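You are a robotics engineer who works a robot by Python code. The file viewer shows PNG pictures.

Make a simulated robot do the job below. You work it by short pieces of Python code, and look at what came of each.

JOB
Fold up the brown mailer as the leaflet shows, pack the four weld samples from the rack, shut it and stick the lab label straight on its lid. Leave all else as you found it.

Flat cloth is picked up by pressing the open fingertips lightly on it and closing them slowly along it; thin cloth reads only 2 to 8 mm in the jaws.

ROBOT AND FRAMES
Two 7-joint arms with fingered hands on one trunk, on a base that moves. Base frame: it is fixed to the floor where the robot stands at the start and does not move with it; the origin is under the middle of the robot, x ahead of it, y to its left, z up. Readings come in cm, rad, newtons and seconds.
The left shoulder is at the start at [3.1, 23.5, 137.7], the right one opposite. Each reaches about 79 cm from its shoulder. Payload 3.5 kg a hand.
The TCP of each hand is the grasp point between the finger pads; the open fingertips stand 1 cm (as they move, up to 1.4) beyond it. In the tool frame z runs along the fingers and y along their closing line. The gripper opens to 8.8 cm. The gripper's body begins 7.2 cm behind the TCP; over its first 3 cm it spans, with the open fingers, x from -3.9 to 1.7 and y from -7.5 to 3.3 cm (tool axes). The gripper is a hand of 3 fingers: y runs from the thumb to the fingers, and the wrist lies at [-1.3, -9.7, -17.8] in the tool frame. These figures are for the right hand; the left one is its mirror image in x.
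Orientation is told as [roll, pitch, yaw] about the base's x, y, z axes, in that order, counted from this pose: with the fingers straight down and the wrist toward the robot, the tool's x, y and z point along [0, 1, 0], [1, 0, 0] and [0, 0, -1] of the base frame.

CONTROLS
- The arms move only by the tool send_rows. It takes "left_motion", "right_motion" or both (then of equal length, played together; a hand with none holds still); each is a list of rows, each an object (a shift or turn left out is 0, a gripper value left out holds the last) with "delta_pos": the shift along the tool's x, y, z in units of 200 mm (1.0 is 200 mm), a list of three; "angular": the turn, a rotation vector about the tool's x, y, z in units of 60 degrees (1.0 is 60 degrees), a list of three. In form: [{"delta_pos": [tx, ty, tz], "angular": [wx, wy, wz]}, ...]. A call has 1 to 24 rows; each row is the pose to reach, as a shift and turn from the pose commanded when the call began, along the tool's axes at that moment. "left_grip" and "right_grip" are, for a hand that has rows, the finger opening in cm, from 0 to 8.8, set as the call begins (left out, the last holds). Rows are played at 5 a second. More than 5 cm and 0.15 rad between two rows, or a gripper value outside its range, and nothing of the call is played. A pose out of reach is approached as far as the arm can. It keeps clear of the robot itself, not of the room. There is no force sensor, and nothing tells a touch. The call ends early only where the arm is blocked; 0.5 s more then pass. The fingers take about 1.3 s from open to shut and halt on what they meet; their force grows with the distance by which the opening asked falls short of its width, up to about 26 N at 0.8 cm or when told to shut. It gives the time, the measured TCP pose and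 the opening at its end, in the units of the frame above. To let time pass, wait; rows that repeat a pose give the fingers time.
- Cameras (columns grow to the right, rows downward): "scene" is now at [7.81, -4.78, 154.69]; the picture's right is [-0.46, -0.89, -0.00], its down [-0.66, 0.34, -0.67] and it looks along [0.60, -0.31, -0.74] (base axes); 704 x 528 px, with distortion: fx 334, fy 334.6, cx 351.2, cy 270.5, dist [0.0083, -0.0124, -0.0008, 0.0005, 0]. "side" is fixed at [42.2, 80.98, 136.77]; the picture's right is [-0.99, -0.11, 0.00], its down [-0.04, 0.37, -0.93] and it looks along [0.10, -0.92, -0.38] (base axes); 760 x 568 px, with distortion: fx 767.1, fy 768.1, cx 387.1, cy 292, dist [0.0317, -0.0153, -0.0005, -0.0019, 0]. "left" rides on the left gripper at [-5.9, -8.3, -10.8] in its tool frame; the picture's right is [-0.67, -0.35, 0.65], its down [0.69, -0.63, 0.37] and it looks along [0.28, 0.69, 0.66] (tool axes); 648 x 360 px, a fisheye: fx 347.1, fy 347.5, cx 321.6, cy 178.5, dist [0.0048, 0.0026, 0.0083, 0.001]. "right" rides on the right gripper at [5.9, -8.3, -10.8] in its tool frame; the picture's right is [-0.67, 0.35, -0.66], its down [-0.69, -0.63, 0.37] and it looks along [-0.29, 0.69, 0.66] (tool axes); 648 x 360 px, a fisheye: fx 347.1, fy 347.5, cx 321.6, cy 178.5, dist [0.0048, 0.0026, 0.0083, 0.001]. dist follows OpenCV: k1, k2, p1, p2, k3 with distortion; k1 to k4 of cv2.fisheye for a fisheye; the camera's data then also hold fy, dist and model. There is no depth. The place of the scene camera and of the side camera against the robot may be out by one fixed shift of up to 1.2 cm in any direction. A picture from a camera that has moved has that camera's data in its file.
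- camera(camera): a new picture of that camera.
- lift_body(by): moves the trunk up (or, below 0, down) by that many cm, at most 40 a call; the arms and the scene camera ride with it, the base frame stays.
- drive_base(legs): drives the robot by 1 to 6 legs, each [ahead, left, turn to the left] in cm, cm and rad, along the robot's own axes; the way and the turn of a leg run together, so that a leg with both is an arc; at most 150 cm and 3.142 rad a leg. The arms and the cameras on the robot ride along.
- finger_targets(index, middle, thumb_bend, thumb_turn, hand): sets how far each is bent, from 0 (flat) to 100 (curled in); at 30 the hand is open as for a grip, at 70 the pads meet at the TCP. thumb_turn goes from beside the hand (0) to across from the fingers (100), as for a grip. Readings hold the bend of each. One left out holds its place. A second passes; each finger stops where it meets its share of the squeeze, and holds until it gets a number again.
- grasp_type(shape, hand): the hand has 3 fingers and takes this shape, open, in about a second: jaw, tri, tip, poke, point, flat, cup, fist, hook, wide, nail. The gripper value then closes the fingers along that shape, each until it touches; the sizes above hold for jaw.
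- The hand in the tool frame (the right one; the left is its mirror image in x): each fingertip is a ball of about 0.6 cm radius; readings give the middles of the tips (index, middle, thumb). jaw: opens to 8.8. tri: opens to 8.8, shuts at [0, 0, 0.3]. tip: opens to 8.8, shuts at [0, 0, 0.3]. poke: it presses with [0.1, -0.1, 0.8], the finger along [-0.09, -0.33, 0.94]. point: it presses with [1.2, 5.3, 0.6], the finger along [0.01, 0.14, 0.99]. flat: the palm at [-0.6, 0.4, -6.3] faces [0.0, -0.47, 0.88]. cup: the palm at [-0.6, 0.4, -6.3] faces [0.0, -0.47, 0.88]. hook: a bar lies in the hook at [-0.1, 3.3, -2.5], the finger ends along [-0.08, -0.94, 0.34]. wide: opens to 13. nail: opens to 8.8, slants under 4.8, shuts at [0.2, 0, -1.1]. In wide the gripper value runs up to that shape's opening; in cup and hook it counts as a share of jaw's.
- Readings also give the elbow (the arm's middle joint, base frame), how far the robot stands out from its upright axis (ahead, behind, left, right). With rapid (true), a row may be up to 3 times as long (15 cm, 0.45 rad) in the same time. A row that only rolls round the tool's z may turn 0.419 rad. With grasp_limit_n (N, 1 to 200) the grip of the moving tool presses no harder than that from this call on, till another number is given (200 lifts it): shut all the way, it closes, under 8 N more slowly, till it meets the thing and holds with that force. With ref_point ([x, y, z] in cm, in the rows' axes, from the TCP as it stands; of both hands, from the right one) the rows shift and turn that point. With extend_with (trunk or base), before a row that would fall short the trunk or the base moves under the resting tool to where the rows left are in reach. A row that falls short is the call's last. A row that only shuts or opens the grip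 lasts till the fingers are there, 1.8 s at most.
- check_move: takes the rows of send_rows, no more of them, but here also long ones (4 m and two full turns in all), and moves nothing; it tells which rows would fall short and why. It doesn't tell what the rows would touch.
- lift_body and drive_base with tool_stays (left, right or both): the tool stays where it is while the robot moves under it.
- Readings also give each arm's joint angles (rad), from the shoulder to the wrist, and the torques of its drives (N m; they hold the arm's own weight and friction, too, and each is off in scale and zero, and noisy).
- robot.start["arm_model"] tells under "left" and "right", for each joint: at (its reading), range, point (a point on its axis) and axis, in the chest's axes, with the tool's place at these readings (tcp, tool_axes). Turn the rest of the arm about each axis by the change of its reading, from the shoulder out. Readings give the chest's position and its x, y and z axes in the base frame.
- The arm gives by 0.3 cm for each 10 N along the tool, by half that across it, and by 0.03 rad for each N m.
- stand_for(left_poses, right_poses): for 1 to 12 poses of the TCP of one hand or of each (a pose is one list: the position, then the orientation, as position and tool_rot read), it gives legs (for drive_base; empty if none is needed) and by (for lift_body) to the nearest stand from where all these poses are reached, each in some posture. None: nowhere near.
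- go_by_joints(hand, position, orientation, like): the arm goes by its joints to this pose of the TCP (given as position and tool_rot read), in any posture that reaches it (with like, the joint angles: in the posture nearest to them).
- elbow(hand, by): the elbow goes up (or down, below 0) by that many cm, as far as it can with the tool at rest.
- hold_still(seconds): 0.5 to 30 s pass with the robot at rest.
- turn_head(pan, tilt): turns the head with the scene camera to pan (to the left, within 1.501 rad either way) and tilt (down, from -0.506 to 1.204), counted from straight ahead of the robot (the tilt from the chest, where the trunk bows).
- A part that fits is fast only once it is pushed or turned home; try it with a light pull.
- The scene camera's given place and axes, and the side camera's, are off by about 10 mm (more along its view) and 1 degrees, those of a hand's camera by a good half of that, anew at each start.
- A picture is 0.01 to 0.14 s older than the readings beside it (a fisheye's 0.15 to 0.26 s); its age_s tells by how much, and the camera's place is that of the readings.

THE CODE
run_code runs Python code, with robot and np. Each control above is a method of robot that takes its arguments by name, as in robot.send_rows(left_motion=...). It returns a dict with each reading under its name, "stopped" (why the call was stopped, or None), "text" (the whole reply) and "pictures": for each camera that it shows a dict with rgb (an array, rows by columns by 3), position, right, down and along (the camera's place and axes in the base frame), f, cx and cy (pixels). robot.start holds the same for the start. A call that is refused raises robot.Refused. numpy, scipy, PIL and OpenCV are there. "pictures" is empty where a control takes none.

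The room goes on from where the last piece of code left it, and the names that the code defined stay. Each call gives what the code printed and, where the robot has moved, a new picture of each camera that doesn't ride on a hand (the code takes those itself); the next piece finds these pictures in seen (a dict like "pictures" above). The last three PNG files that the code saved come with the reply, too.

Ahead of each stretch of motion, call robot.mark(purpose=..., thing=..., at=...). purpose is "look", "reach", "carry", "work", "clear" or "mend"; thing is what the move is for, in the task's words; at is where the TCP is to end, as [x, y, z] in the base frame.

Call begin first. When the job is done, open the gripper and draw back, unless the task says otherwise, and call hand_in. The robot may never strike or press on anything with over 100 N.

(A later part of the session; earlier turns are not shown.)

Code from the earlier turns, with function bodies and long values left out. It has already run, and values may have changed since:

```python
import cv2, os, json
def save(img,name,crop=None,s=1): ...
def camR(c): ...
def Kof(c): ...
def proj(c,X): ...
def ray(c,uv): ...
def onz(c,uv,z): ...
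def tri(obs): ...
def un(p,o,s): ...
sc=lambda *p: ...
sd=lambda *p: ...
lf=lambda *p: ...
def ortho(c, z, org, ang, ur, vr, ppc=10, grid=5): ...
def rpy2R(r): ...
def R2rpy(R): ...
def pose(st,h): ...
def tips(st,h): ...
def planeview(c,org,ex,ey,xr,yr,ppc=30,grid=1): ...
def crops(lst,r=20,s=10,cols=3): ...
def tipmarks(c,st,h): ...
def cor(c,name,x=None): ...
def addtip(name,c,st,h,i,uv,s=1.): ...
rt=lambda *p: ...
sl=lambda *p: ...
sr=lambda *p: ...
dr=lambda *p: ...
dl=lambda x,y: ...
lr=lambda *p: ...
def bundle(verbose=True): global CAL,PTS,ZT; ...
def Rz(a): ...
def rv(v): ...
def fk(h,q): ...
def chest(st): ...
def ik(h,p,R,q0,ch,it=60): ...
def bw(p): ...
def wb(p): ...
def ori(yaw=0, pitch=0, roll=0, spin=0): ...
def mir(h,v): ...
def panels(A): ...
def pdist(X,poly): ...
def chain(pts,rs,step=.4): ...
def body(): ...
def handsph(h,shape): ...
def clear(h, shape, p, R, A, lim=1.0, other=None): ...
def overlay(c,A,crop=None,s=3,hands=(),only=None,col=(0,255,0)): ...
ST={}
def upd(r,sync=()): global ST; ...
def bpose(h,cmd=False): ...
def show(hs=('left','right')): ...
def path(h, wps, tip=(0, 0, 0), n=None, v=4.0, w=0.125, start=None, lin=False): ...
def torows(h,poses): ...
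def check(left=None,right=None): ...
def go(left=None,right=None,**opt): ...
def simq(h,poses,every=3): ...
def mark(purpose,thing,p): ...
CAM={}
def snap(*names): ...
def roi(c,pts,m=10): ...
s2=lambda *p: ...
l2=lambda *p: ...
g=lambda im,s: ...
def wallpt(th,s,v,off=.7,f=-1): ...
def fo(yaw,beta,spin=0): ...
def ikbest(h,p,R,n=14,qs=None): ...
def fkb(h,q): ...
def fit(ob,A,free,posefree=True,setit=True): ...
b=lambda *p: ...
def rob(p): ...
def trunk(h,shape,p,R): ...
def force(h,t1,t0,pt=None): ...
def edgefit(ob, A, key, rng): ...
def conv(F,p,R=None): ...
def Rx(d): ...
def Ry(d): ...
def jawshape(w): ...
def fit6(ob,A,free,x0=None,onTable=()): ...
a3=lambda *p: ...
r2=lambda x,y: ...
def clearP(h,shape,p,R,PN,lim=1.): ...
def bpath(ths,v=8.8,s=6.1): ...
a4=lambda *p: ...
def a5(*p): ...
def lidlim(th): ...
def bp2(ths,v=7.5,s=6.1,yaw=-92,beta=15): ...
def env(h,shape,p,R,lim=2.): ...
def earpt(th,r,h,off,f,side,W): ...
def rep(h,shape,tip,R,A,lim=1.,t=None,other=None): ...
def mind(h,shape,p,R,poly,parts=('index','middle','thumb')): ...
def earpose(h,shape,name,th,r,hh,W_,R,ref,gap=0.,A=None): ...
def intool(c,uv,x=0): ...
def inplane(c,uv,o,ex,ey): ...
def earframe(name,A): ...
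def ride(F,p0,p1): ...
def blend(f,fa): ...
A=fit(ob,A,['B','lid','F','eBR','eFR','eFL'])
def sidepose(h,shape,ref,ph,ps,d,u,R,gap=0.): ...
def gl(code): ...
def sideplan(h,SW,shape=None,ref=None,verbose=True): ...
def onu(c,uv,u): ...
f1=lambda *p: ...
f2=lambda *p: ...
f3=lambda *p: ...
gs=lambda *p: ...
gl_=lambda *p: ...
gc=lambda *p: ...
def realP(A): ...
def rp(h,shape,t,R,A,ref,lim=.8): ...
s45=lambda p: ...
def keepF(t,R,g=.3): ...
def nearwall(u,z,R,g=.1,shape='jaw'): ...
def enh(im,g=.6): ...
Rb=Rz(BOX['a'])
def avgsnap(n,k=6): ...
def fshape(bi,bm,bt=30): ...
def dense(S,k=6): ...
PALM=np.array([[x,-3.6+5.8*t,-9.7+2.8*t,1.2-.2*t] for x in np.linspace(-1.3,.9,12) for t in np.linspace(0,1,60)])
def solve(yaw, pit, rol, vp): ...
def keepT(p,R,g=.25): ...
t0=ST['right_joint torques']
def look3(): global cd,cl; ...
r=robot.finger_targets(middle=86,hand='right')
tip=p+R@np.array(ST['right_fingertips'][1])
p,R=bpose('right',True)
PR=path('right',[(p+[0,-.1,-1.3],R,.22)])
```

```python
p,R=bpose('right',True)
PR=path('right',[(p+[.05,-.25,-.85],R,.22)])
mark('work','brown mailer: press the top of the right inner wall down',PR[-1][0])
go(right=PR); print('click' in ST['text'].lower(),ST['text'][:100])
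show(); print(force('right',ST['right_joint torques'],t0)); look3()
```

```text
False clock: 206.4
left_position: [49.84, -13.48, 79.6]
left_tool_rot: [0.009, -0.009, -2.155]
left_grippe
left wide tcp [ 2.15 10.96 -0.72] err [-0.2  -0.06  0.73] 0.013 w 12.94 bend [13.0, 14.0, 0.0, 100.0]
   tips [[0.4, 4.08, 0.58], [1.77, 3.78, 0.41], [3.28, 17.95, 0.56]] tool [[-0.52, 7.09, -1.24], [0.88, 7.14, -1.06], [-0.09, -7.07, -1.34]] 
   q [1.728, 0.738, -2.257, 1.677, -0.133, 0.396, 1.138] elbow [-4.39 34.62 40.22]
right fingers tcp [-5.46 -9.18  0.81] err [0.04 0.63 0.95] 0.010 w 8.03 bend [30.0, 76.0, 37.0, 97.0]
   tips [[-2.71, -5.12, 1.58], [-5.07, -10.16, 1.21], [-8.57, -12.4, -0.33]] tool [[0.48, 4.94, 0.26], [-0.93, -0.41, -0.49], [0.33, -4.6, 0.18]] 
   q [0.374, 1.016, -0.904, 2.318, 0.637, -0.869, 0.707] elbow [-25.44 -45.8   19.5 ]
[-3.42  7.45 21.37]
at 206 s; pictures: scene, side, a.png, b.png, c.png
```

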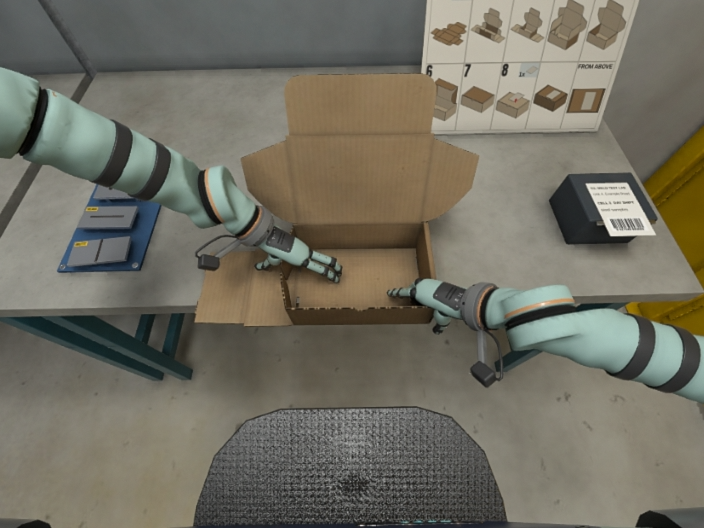

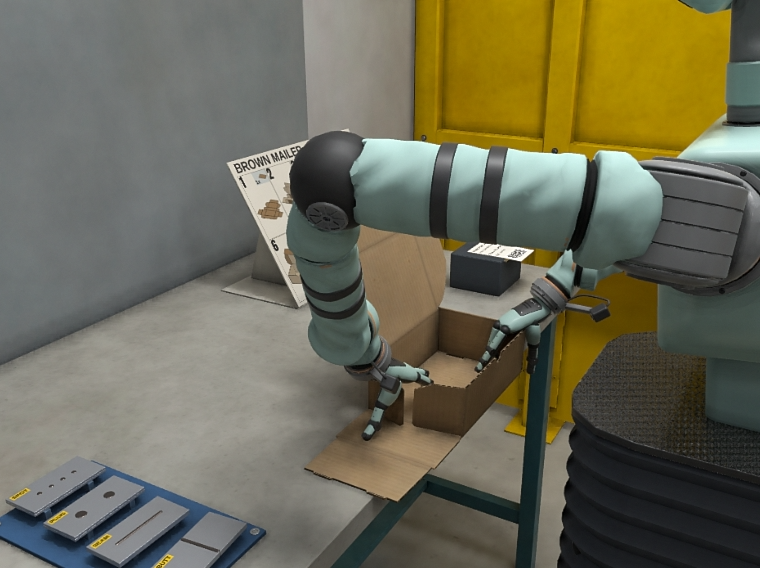

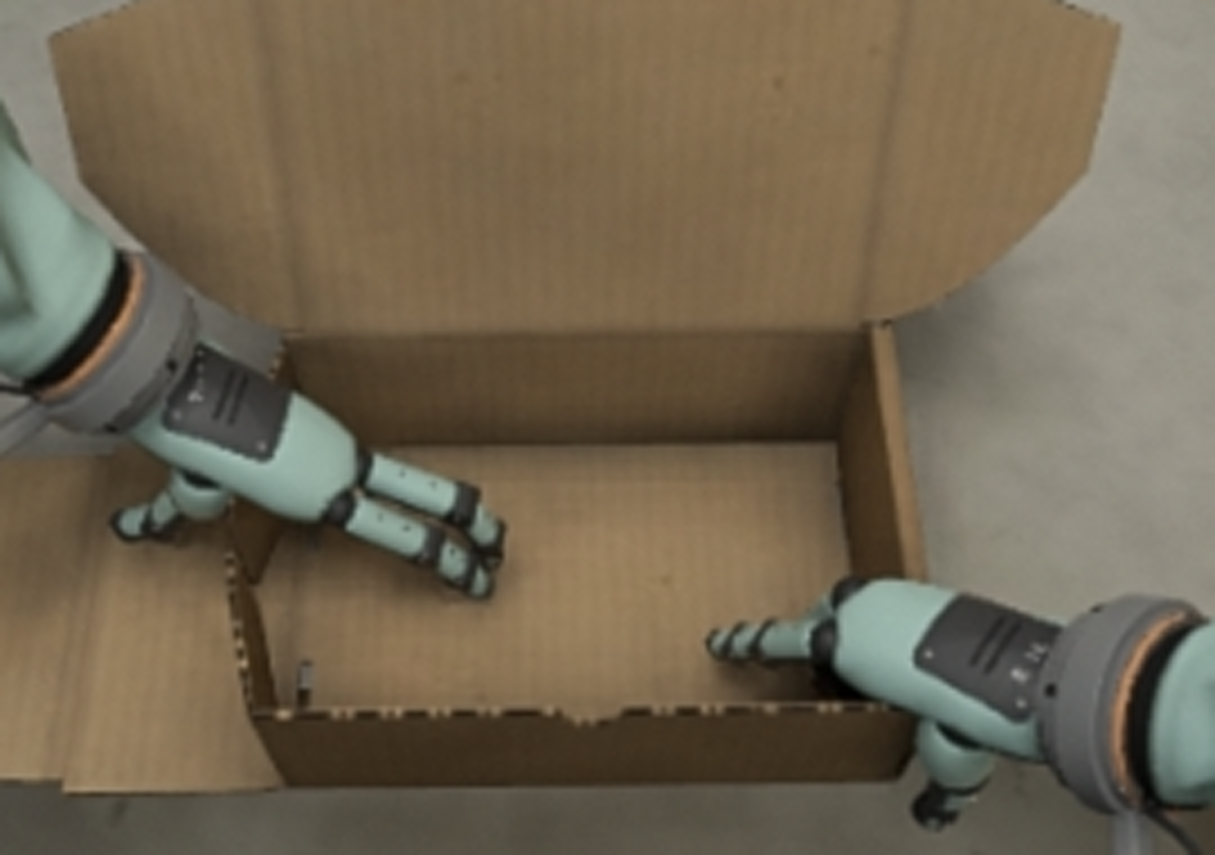

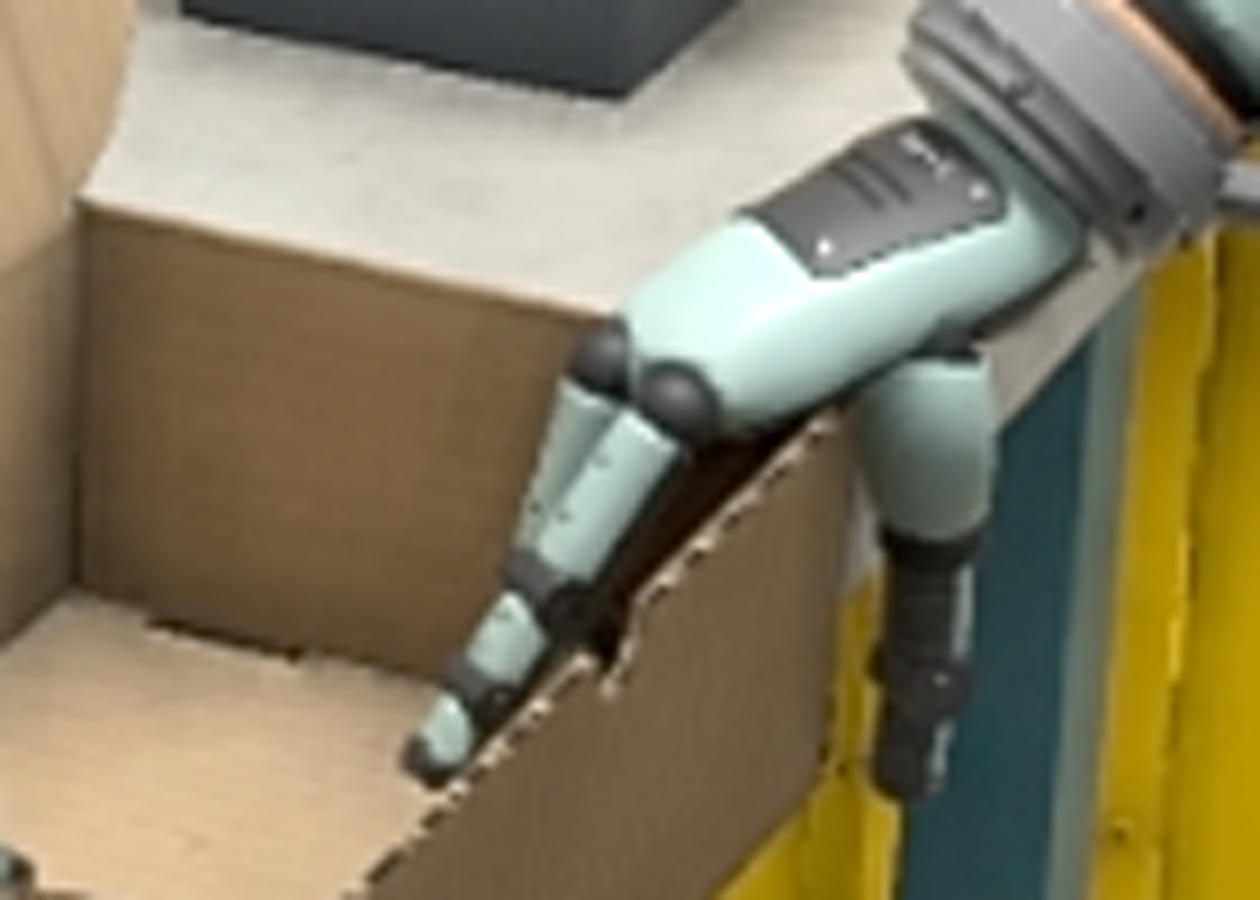

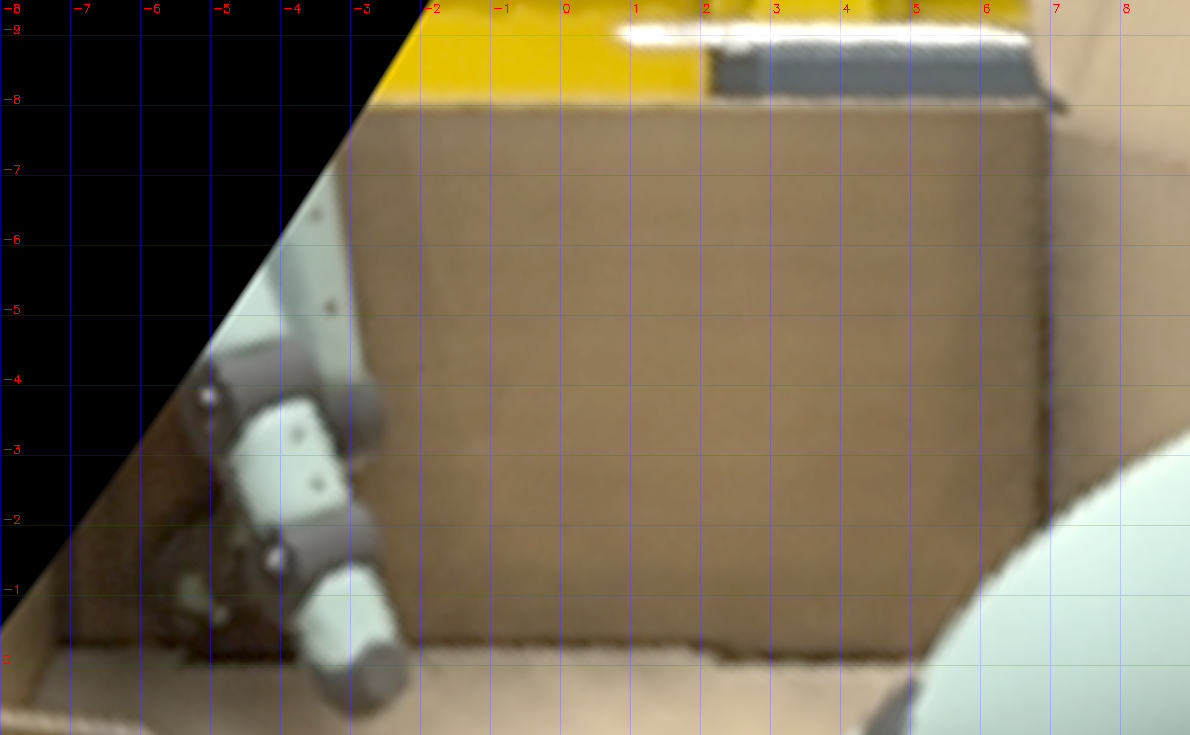

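```python
cs=avgsnap('scene',12)
def prof(c,u0,u1,v0,v1,z=0):
    vs=np.arange(v0,v1,.05); us=np.arange(u0,u1,.1); out=[]
    for v in vs:
        uv=proj(c,np.array([bw((u,v,z)) for u in us])).astype(np.float32)
        out.append(cv2.remap(c['rgb'].astype(np.float32),uv[None,:,0],uv[None,:,1],cv2.INTER_CUBIC)[0].mean(0))
    return vs,np.array(out)
import matplotlib; matplotlib.use('Agg')
```

```text
Traceback (most recent call last):
  File "code145", line 8, in <module>
    import matplotlib; matplotlib.use('Agg')
    ^^^^^^^^^^^^^^^^^
ModuleNotFoundError: No module named 'matplotlib'
at 206 s; pictures: none, as the robot has not moved
```

```python
for nm,a in [('left slot',(-3.4,-2.5,10.0,12.2)),('right slot',(3.0,5.0,-11.4,-9.6)),('right between',(0.3,2.0,-11.4,-9.6)),('right back',(5.9,6.7,-11.4,-9.6))]:
    vs,o=prof(cs,*a); print(nm); print(' '.join('%.1f:%d/%d'%(v,x[0],x[2]) for v,x in list(zip(vs,o))[::2]))
im=planeview(cs,bw((0,0,0)),Rb@[0,-1,0],Rb@[-1,0,0],(8,14),(-8.5,0),110,1)
im2=planeview(cs,bw((0,0,0)),Rb@[0,-1,0],Rb@[-1,0,0],(-13,-8),(-2,6.5),110,1)
save(np.hstack([enh(im2,1),enh(im,1)]),'b.png')
```

```text
left slot
10.0:119/73 10.1:118/72 10.2:118/73 10.3:118/76 10.4:117/78 10.5:113/79 10.6:107/80 10.7:101/79 10.8:97/79 10.9:93/76 11.0:82/62 11.1:78/54 11.2:88/60 11.3:93/61 11.4:91/58 11.5:90/55 11.6:89/55 11.7:91/57 11.8:94/61 11.9:96/62 12.0:81/48 12.1:64/32
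right slot
-11.4:65/29 -11.3:64/28 -11.2:63/28 -11.1:61/27 -11.0:59/27 -10.9:55/25 -10.8:52/24 -10.7:47/21 -10.6:48/24 -10.5:61/37 -10.4:79/54 -10.3:90/63 -10.2:94/64 -10.1:95/63 -10.0:96/62 -9.9:98/62 -9.8:101/64 -9.7:103/65 -9.6:106/66
right between
-11.4:97/82 -11.3:94/79 -11.2:89/74 -11.1:84/69 -11.0:78/63 -10.9:72/58 -10.8:66/52 -10.7:64/49 -10.6:64/49 -10.5:70/54 -10.4:75/57 -10.3:78/58 -10.2:80/57 -10.1:80/56 -10.0:83/56 -9.9:87/58 -9.8:93/61 -9.7:102/68 -9.6:111/74
right back
-11.4:64/29 -11.3:61/28 -11.2:60/27 -11.1:57/26 -11.0:55/25 -10.9:51/22 -10.8:48/20 -10.7:47/20 -10.6:53/26 -10.5:69/42 -10.4:85/56 -10.3:88/58 -10.2:86/55 -10.1:87/55 -10.0:89/56 -9.9:91/58 -9.8:95/60 -9.7:97/62 -9.6:99/63
at 206 s; pictures: b.png
```

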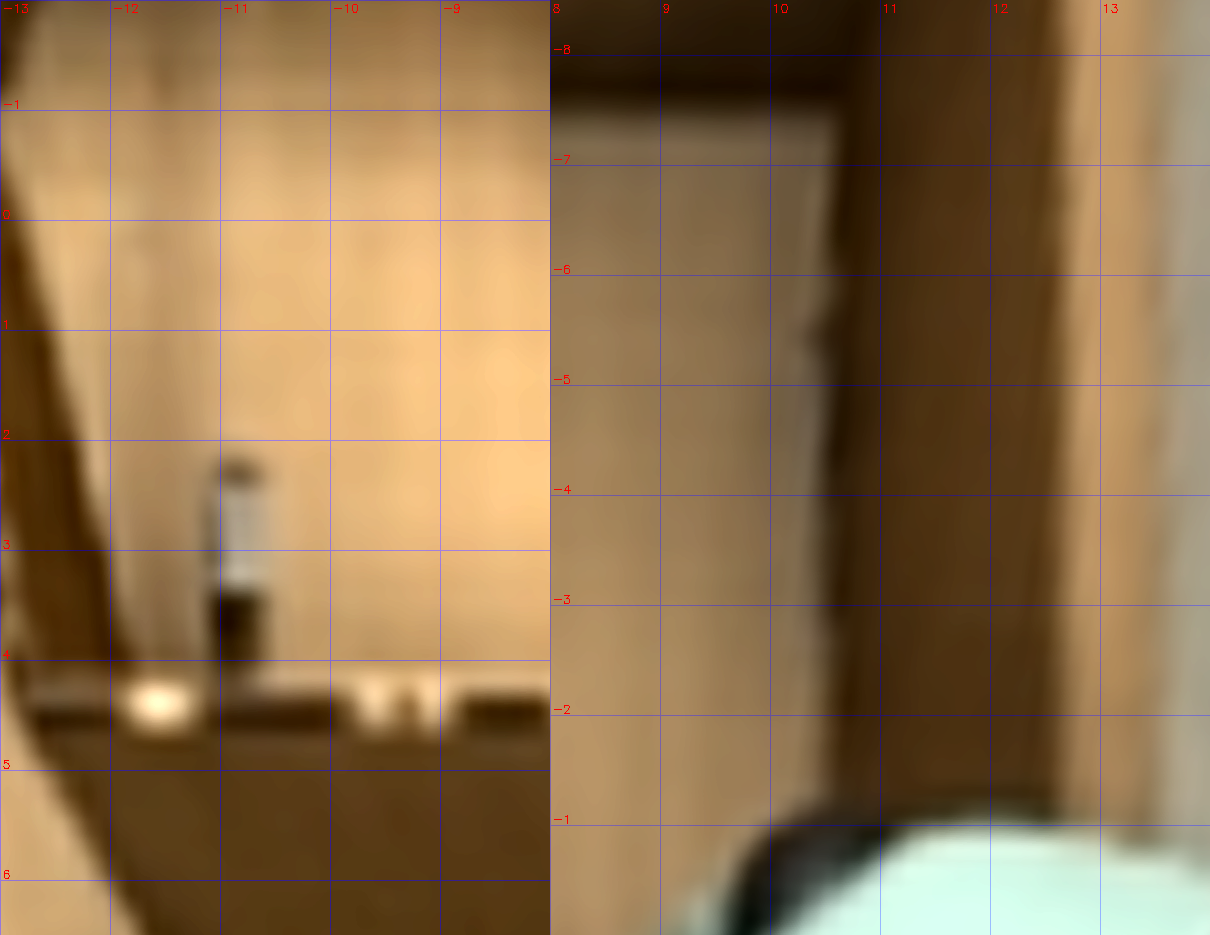

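```python
cd=avgsnap('side',12); cl=avgsnap('left',10)
save(cd['rgb'][296:326,425:475],'a.png',None,24)
save(enh(cl['rgb'][80:115,100:150],.8),'b.png',None,24)
t=np.radians(79); e=np.array([np.sin(t),np.cos(t),0])
im=planeview(cd,bw((-7.5+.1,11.12,0)),Rb@e,[0,0,-1],(-1,8),(-9,1),100,1)
save(enh(im,.9),'c.png')
```

```text
at 206 s; pictures: a.png, b.png, c.png
```

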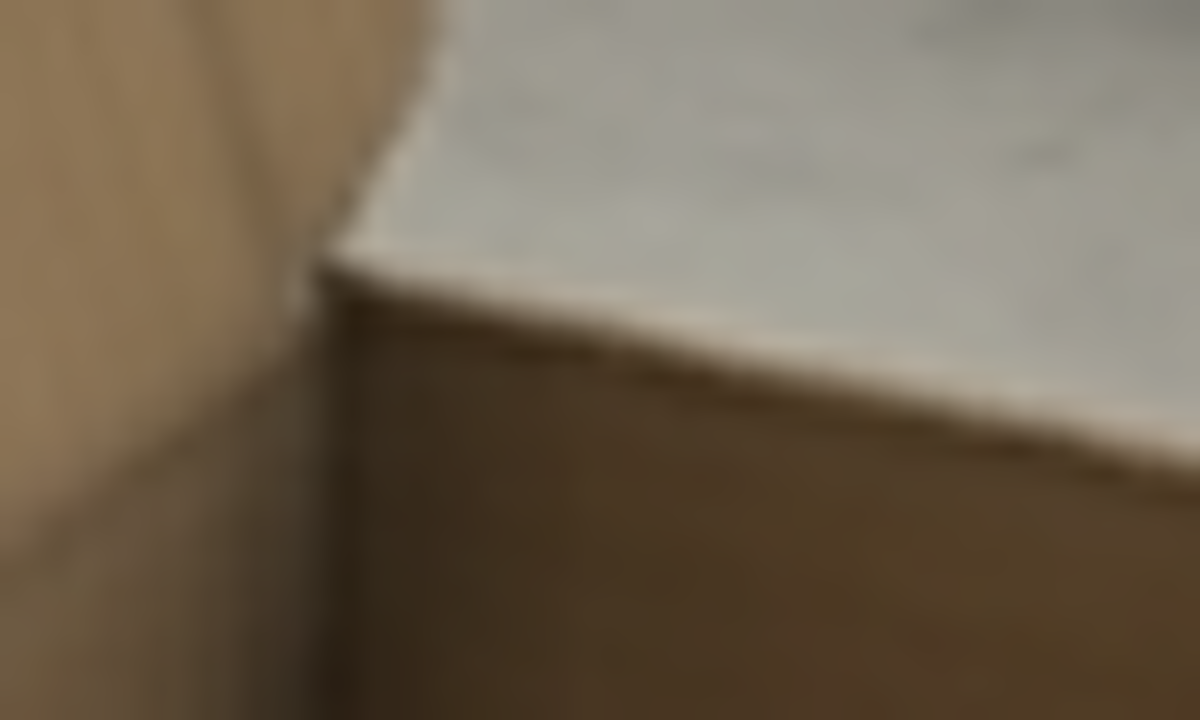

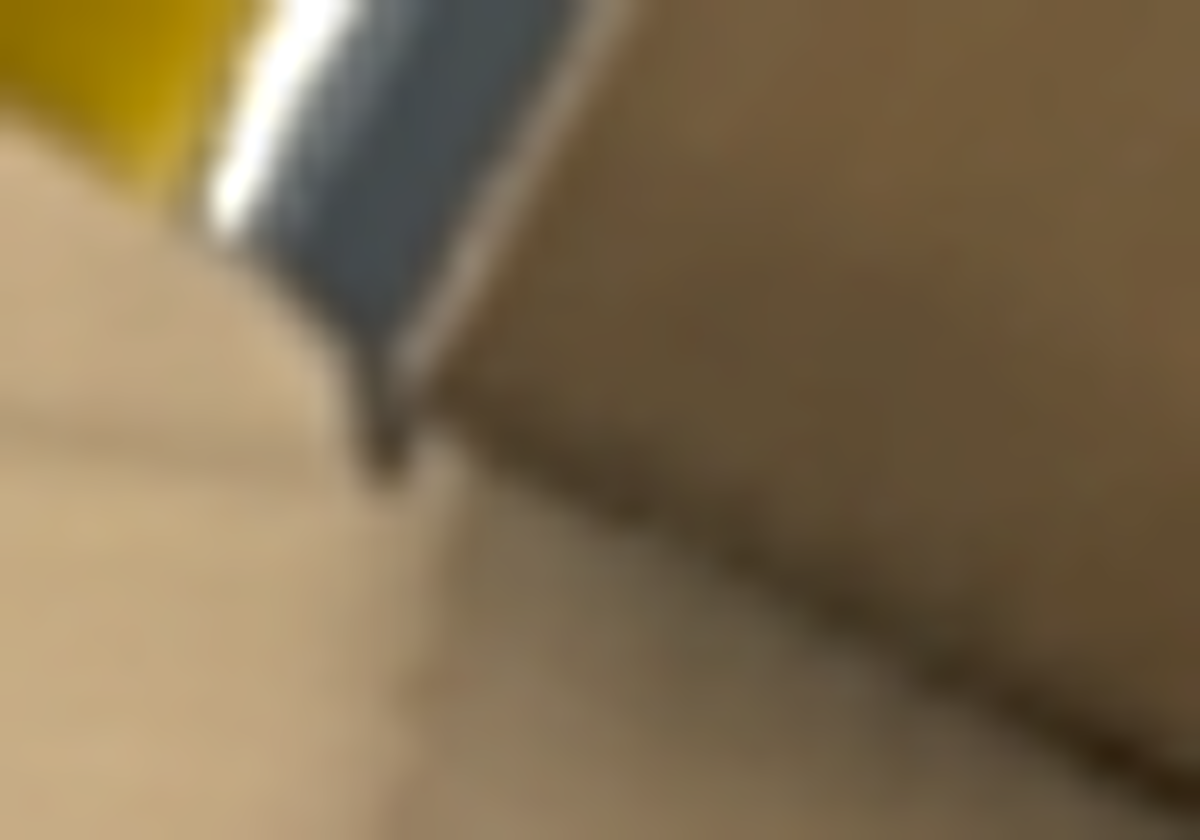

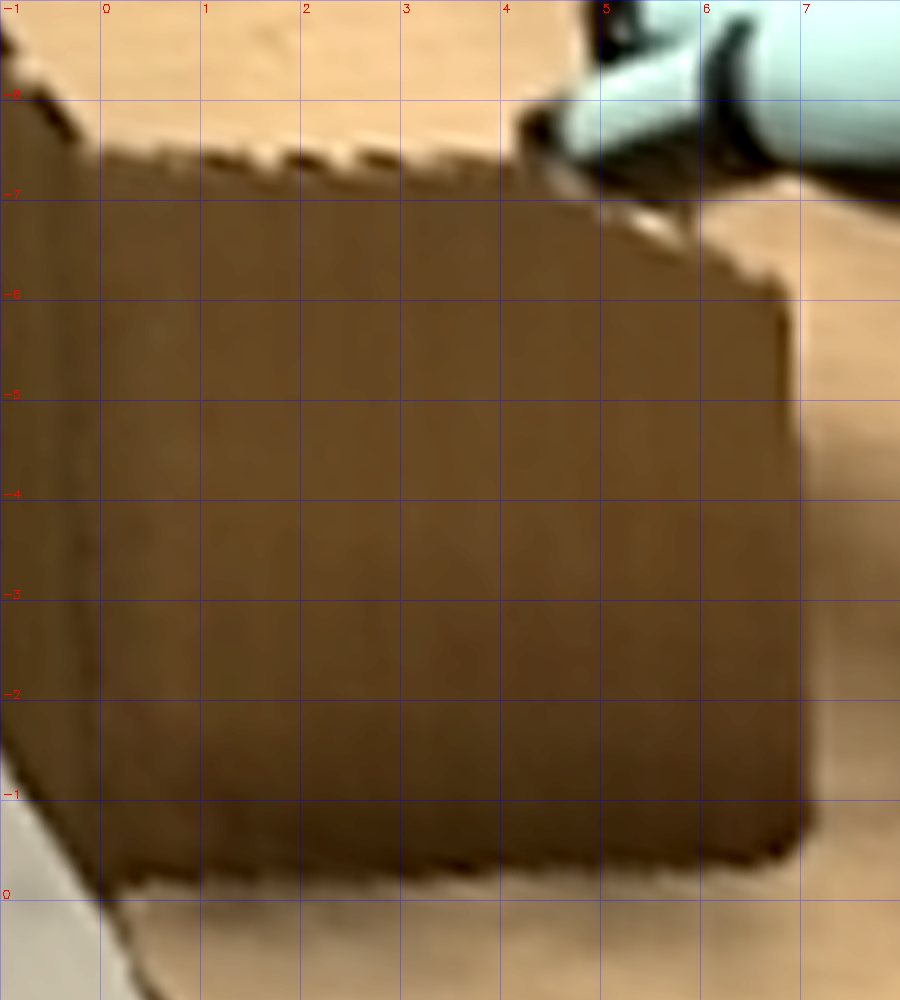

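```python
cr=avgsnap('right',6)
save(cr['rgb'],'a.png',None,1.8)
save(enh(cr['rgb'][60:240,360:540],.55),'b.png',None,6)
p,R=bpose('right'); print(clearP('right',fshape(30,76),p,R,realP({**A,'F':88,'oR':90,'iR':180}),.8))
X=p+PALM[:,:3]@R.T
for nm,d in (('rim',np.hypot(X[:,1]+10.6,X[:,2]-8.0)+np.maximum(0,-7.1-X[:,0])),('F',np.hypot(X[:,0]+7.7,X[:,2]-7.75)+np.maximum(0,-11-X[:,1]))):
    d=d-PALM[:,3]; i=d.argmin(); print(nm,d[i].round(2),PALM[i].round(1),X[i].round(1))
```

```text
['palm-F -0.2', 'palm-eFR -0.1', 'palm-oR -0.2', 'palm-rR -0.4', 'palm-iR -0.4', 'middle-base -0.1', 'middle-eFR 0.6', 'middle-oR 0.8', 'middle-rR 0.7', 'middle-iR 0.2', 'thumb-F -0.7', 'thumb-eFR -0.6', 'thumb-oR -0.6', 'thumb-rR -0.2', 'thumb-iR 0.1']
rim -0.66 [-1.3  0.9 -7.5  1. ] [ -4.9 -10.5   8.4]
F -0.15 [ 0.9 -0.2 -8.   1.1] [ -7.4 -10.    8.6]
at 206 s; pictures: a.png, b.png
```

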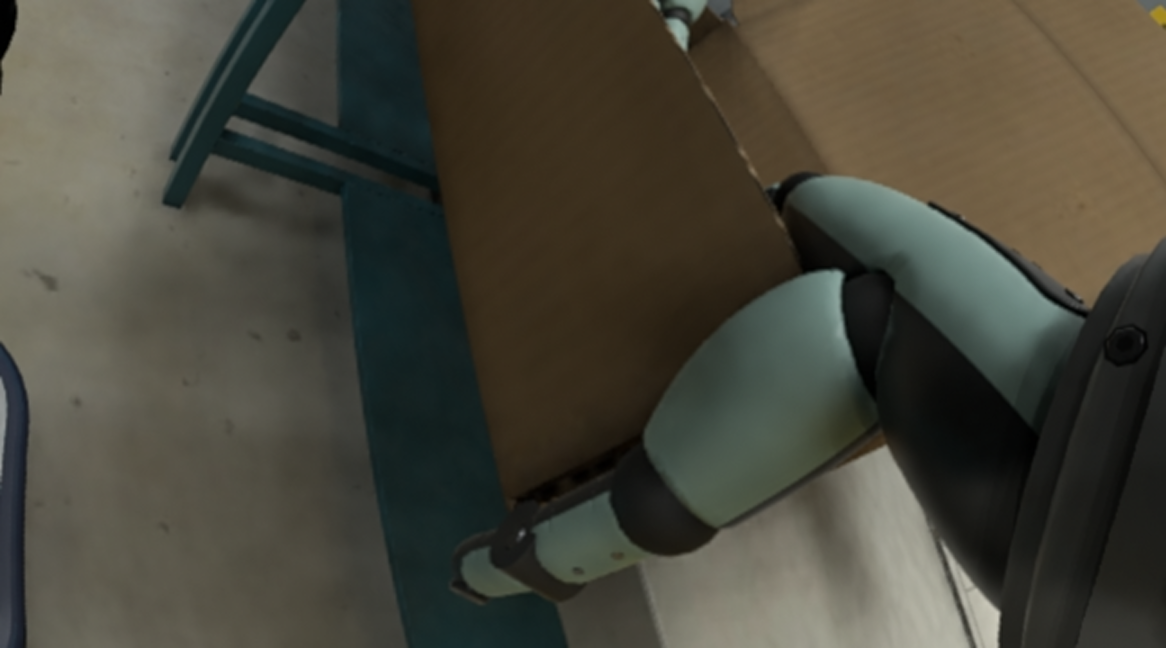

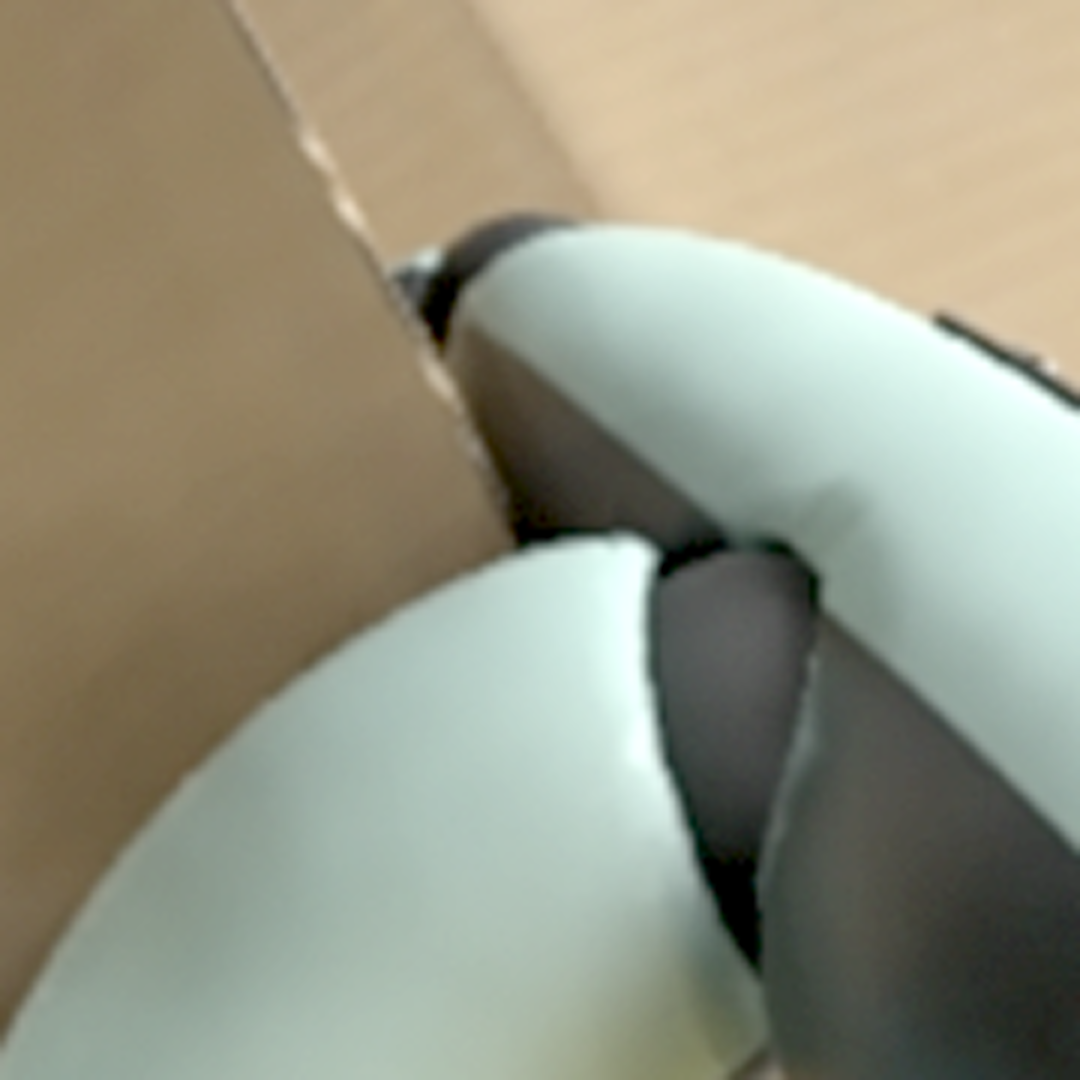

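```python
PC=np.array([-1.3,.9,-6.7])   # palm point that meets the rim
p,R=bpose('right'); print((p+R@PC).round(2))
R1=ori(50,-9,-1)
PR=path('right',[((-4.85,-10.4,8.25),R1,.45)],tip=PC); print(len(PR),PR[-1][0].round(2))
mark('mend','brown mailer: ease off the right inner wall',PR[-1][0])
go(right=PR)
r=robot.finger_targets(middle=60,hand='right'); upd(r)
show(); print(force('right',ST['right_joint torques'],t0)); look3()
```

```text
[ -4.85 -10.37   7.56]
4 [-5.65 -9.52  1.47]
left wide tcp [ 2.22 10.9  -0.64] err [-0.13 -0.11  0.81] 0.018 w 12.97 bend [13.0, 15.0, 0.0, 100.0]
   tips [[0.49, 4.02, 0.69], [1.82, 3.81, 0.53], [3.45, 17.92, 0.71]] tool [[-0.52, 7.09, -1.24], [0.83, 7.07, -1.07], [0.03, -7.11, -1.44]] 
   q [1.723, 0.75, -2.25, 1.689, -0.131, 0.386, 1.133] elbow [-4.49 35.05 39.91]
right fingers tcp [-5.45 -9.43  1.59] err [0.2  0.09 0.12] 0.004 w 8.01 bend [30.0, 50.0, 37.0, 96.0]
   tips [[-2.66, -5.35, 2.08], [-3.05, -7.95, 1.61], [-8.6, -12.68, 0.7]] tool [[0.48, 4.94, 0.26], [-0.89, 2.65, 0.41], [0.33, -4.6, 0.18]] 
   q [0.419, 1.009, -0.913, 2.347, 0.702, -0.997, 0.757] elbow [-24.23 -45.74  19.51]
[-1.91 -2.87  0.93]
at 209 s; pictures: scene, side, a.png, b.png, c.png
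```

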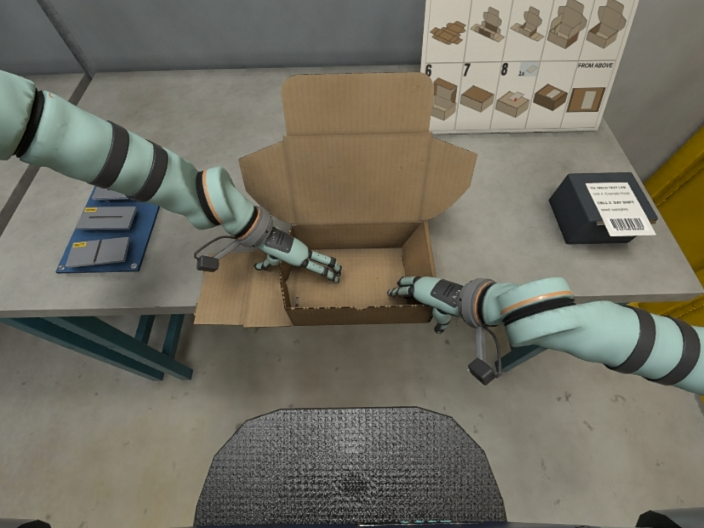

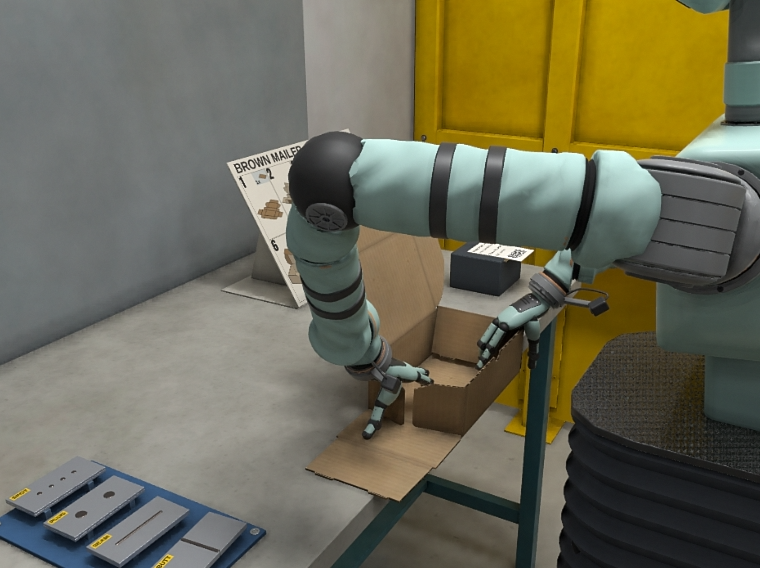

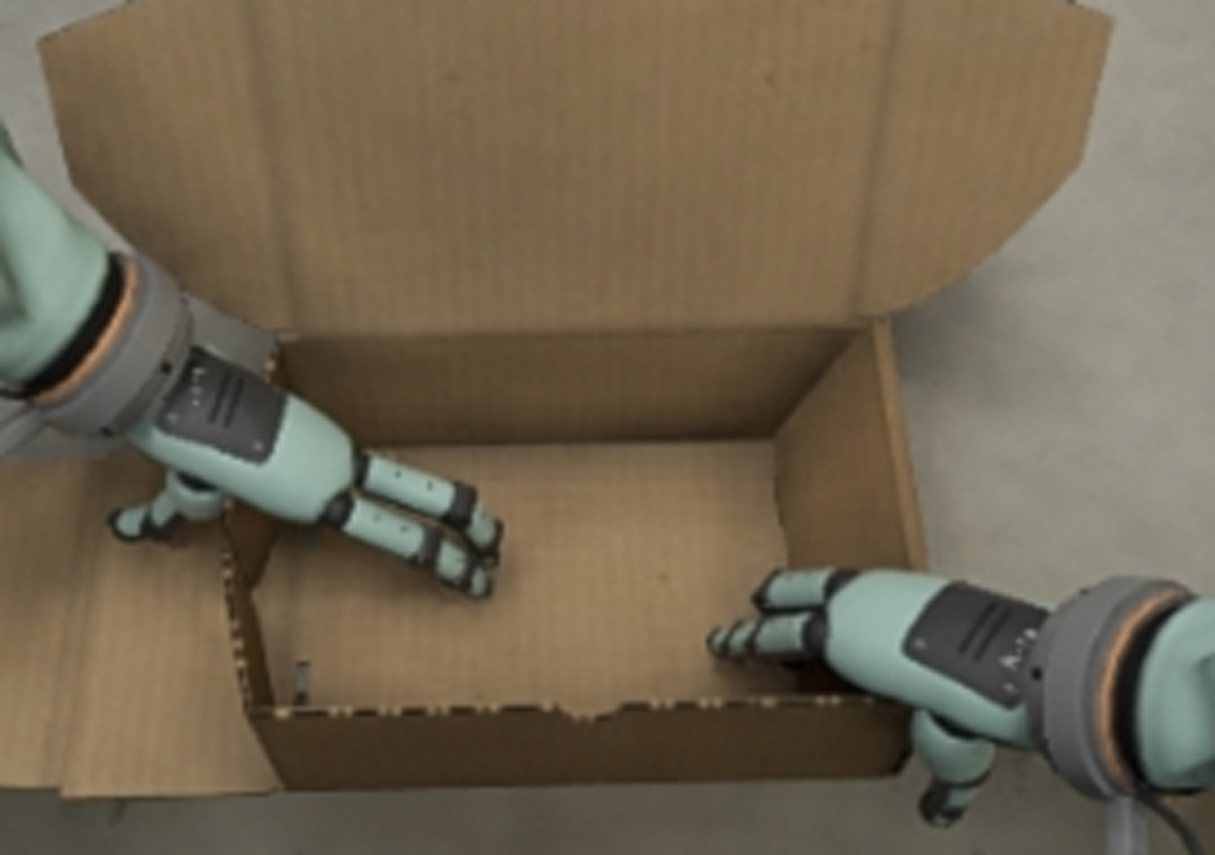

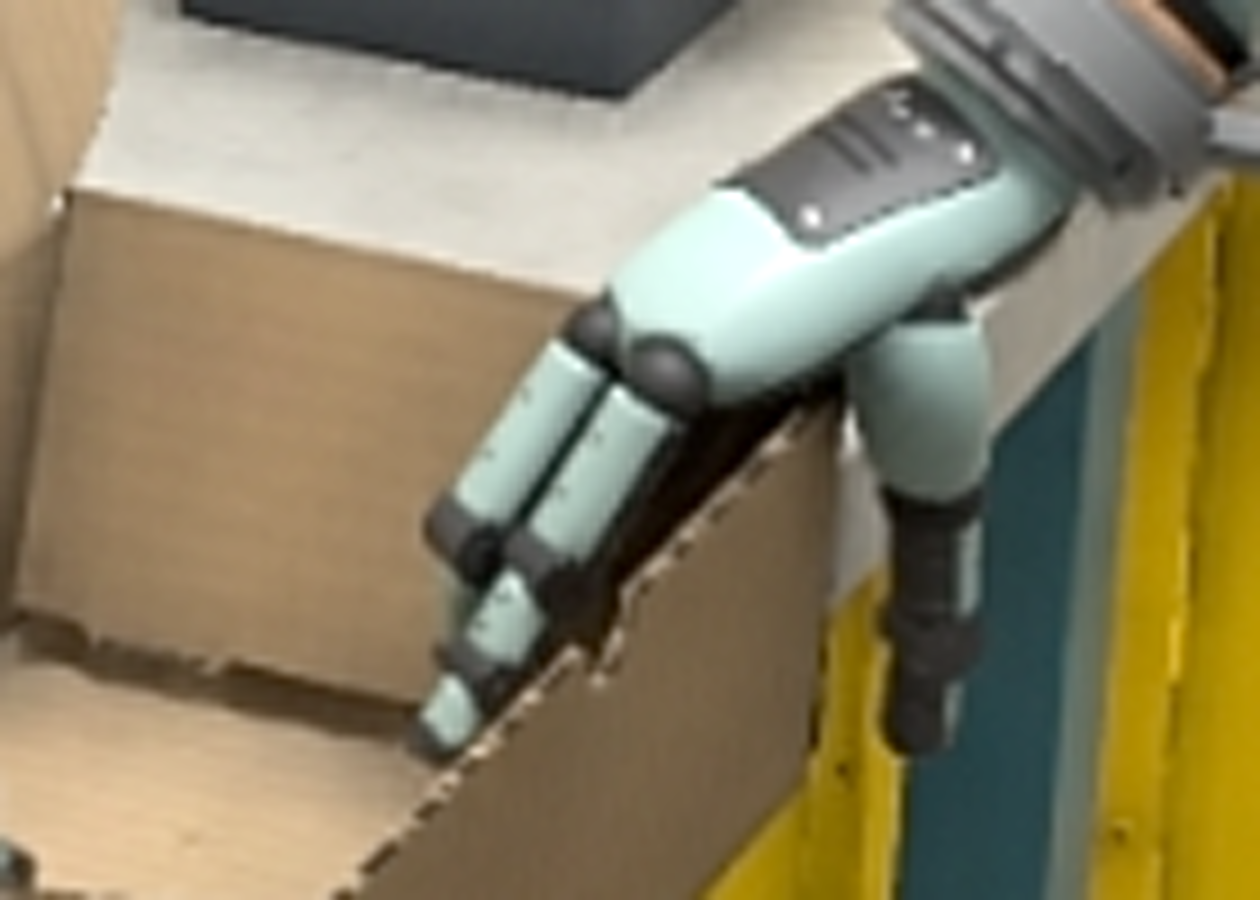

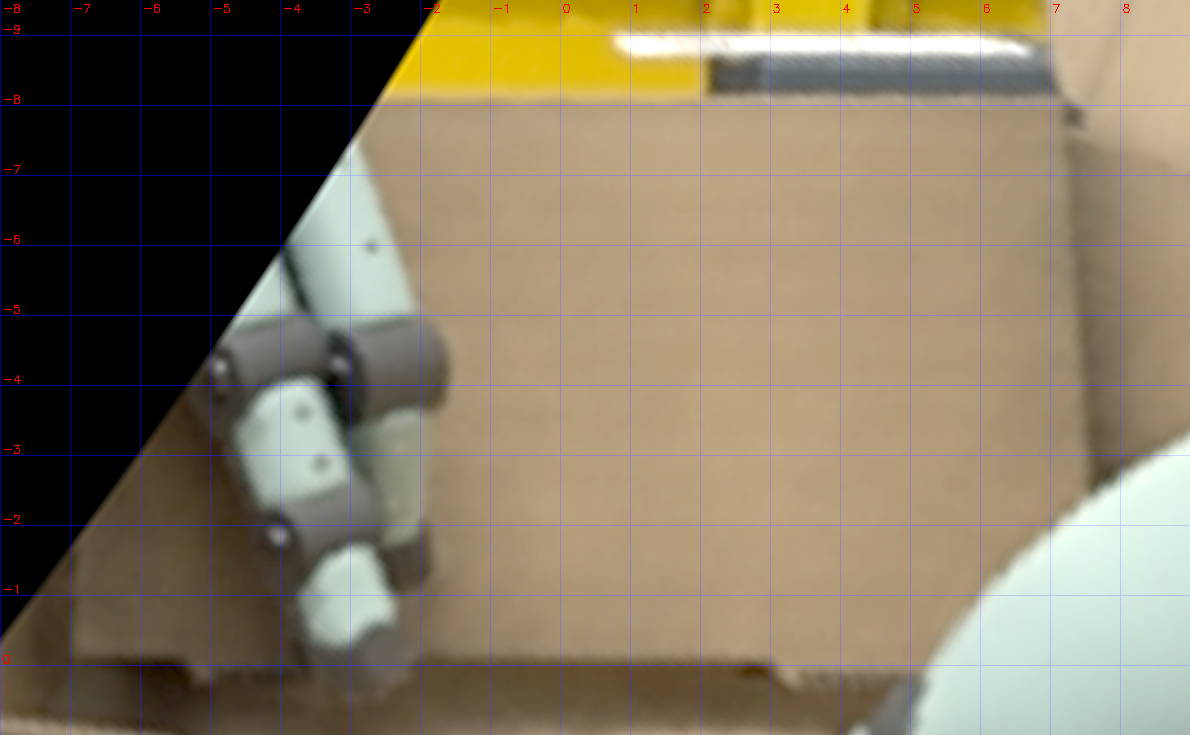

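```python
c=CAM['scene']
ob=[(c,'F',2,s45((247,712))),(c,'F',1,s45((281,790))),(c,'F',0,s45((893,774))),(c,'lid',0,s45((864,318))),(c,'dL',5,s45((38,42))),(c,'dR',5,s45((1112,16)))]
A2=fit(ob,A,['F','lid','B'],setit=False)
t1=ST['right_joint torques']
p,R=bpose('right',True)
PR=path('right',[(p+[0,.15,-.9],R,.25)])
mark('work','brown mailer: press the top of the right inner wall down',PR[-1][0])
go(right=PR); print('click' in ST['text'].lower())
show(); print(force('right',ST['right_joint torques'],t0)); look3()
```

```text
shift [0.36 0.04 0.  ] turn 0.59 {'F': 88.6, 'lid': -18.3, 'B': 90.2} res [0.8 1.7 1.7 2.4 0.3 0.4]
False
left wide tcp [ 2.21 10.89 -0.65] err [-0.14 -0.13  0.8 ] 0.017 w 12.98 bend [13.0, 15.0, 0.0, 100.0]
   tips [[0.5, 4.0, 0.66], [1.84, 3.75, 0.61], [3.39, 17.89, 0.55]] tool [[-0.52, 7.09, -1.24], [0.85, 7.11, -1.17], [0.0, -7.09, -1.28]] 
   q [1.726, 0.745, -2.253, 1.688, -0.131, 0.384, 1.138] elbow [-4.28 34.88 40.1 ]
right fingers tcp [-5.53 -9.18  0.78] err [0.13 0.18 0.21] 0.010 w 8.0 bend [30.0, 51.0, 37.0, 96.0]
   tips [[-2.72, -5.11, 1.26], [-3.12, -7.71, 0.8], [-8.68, -12.44, -0.1]] tool [[0.48, 4.94, 0.26], [-0.89, 2.65, 0.41], [0.33, -4.6, 0.18]] 
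   q [0.412, 0.991, -0.922, 2.328, 0.682, -0.991, 0.749] elbow [-24.3  -45.57  19.03]
[-0.94 -2.59  6.18]
at 210 s; pictures: scene, side, a.png, b.png, c.png
```

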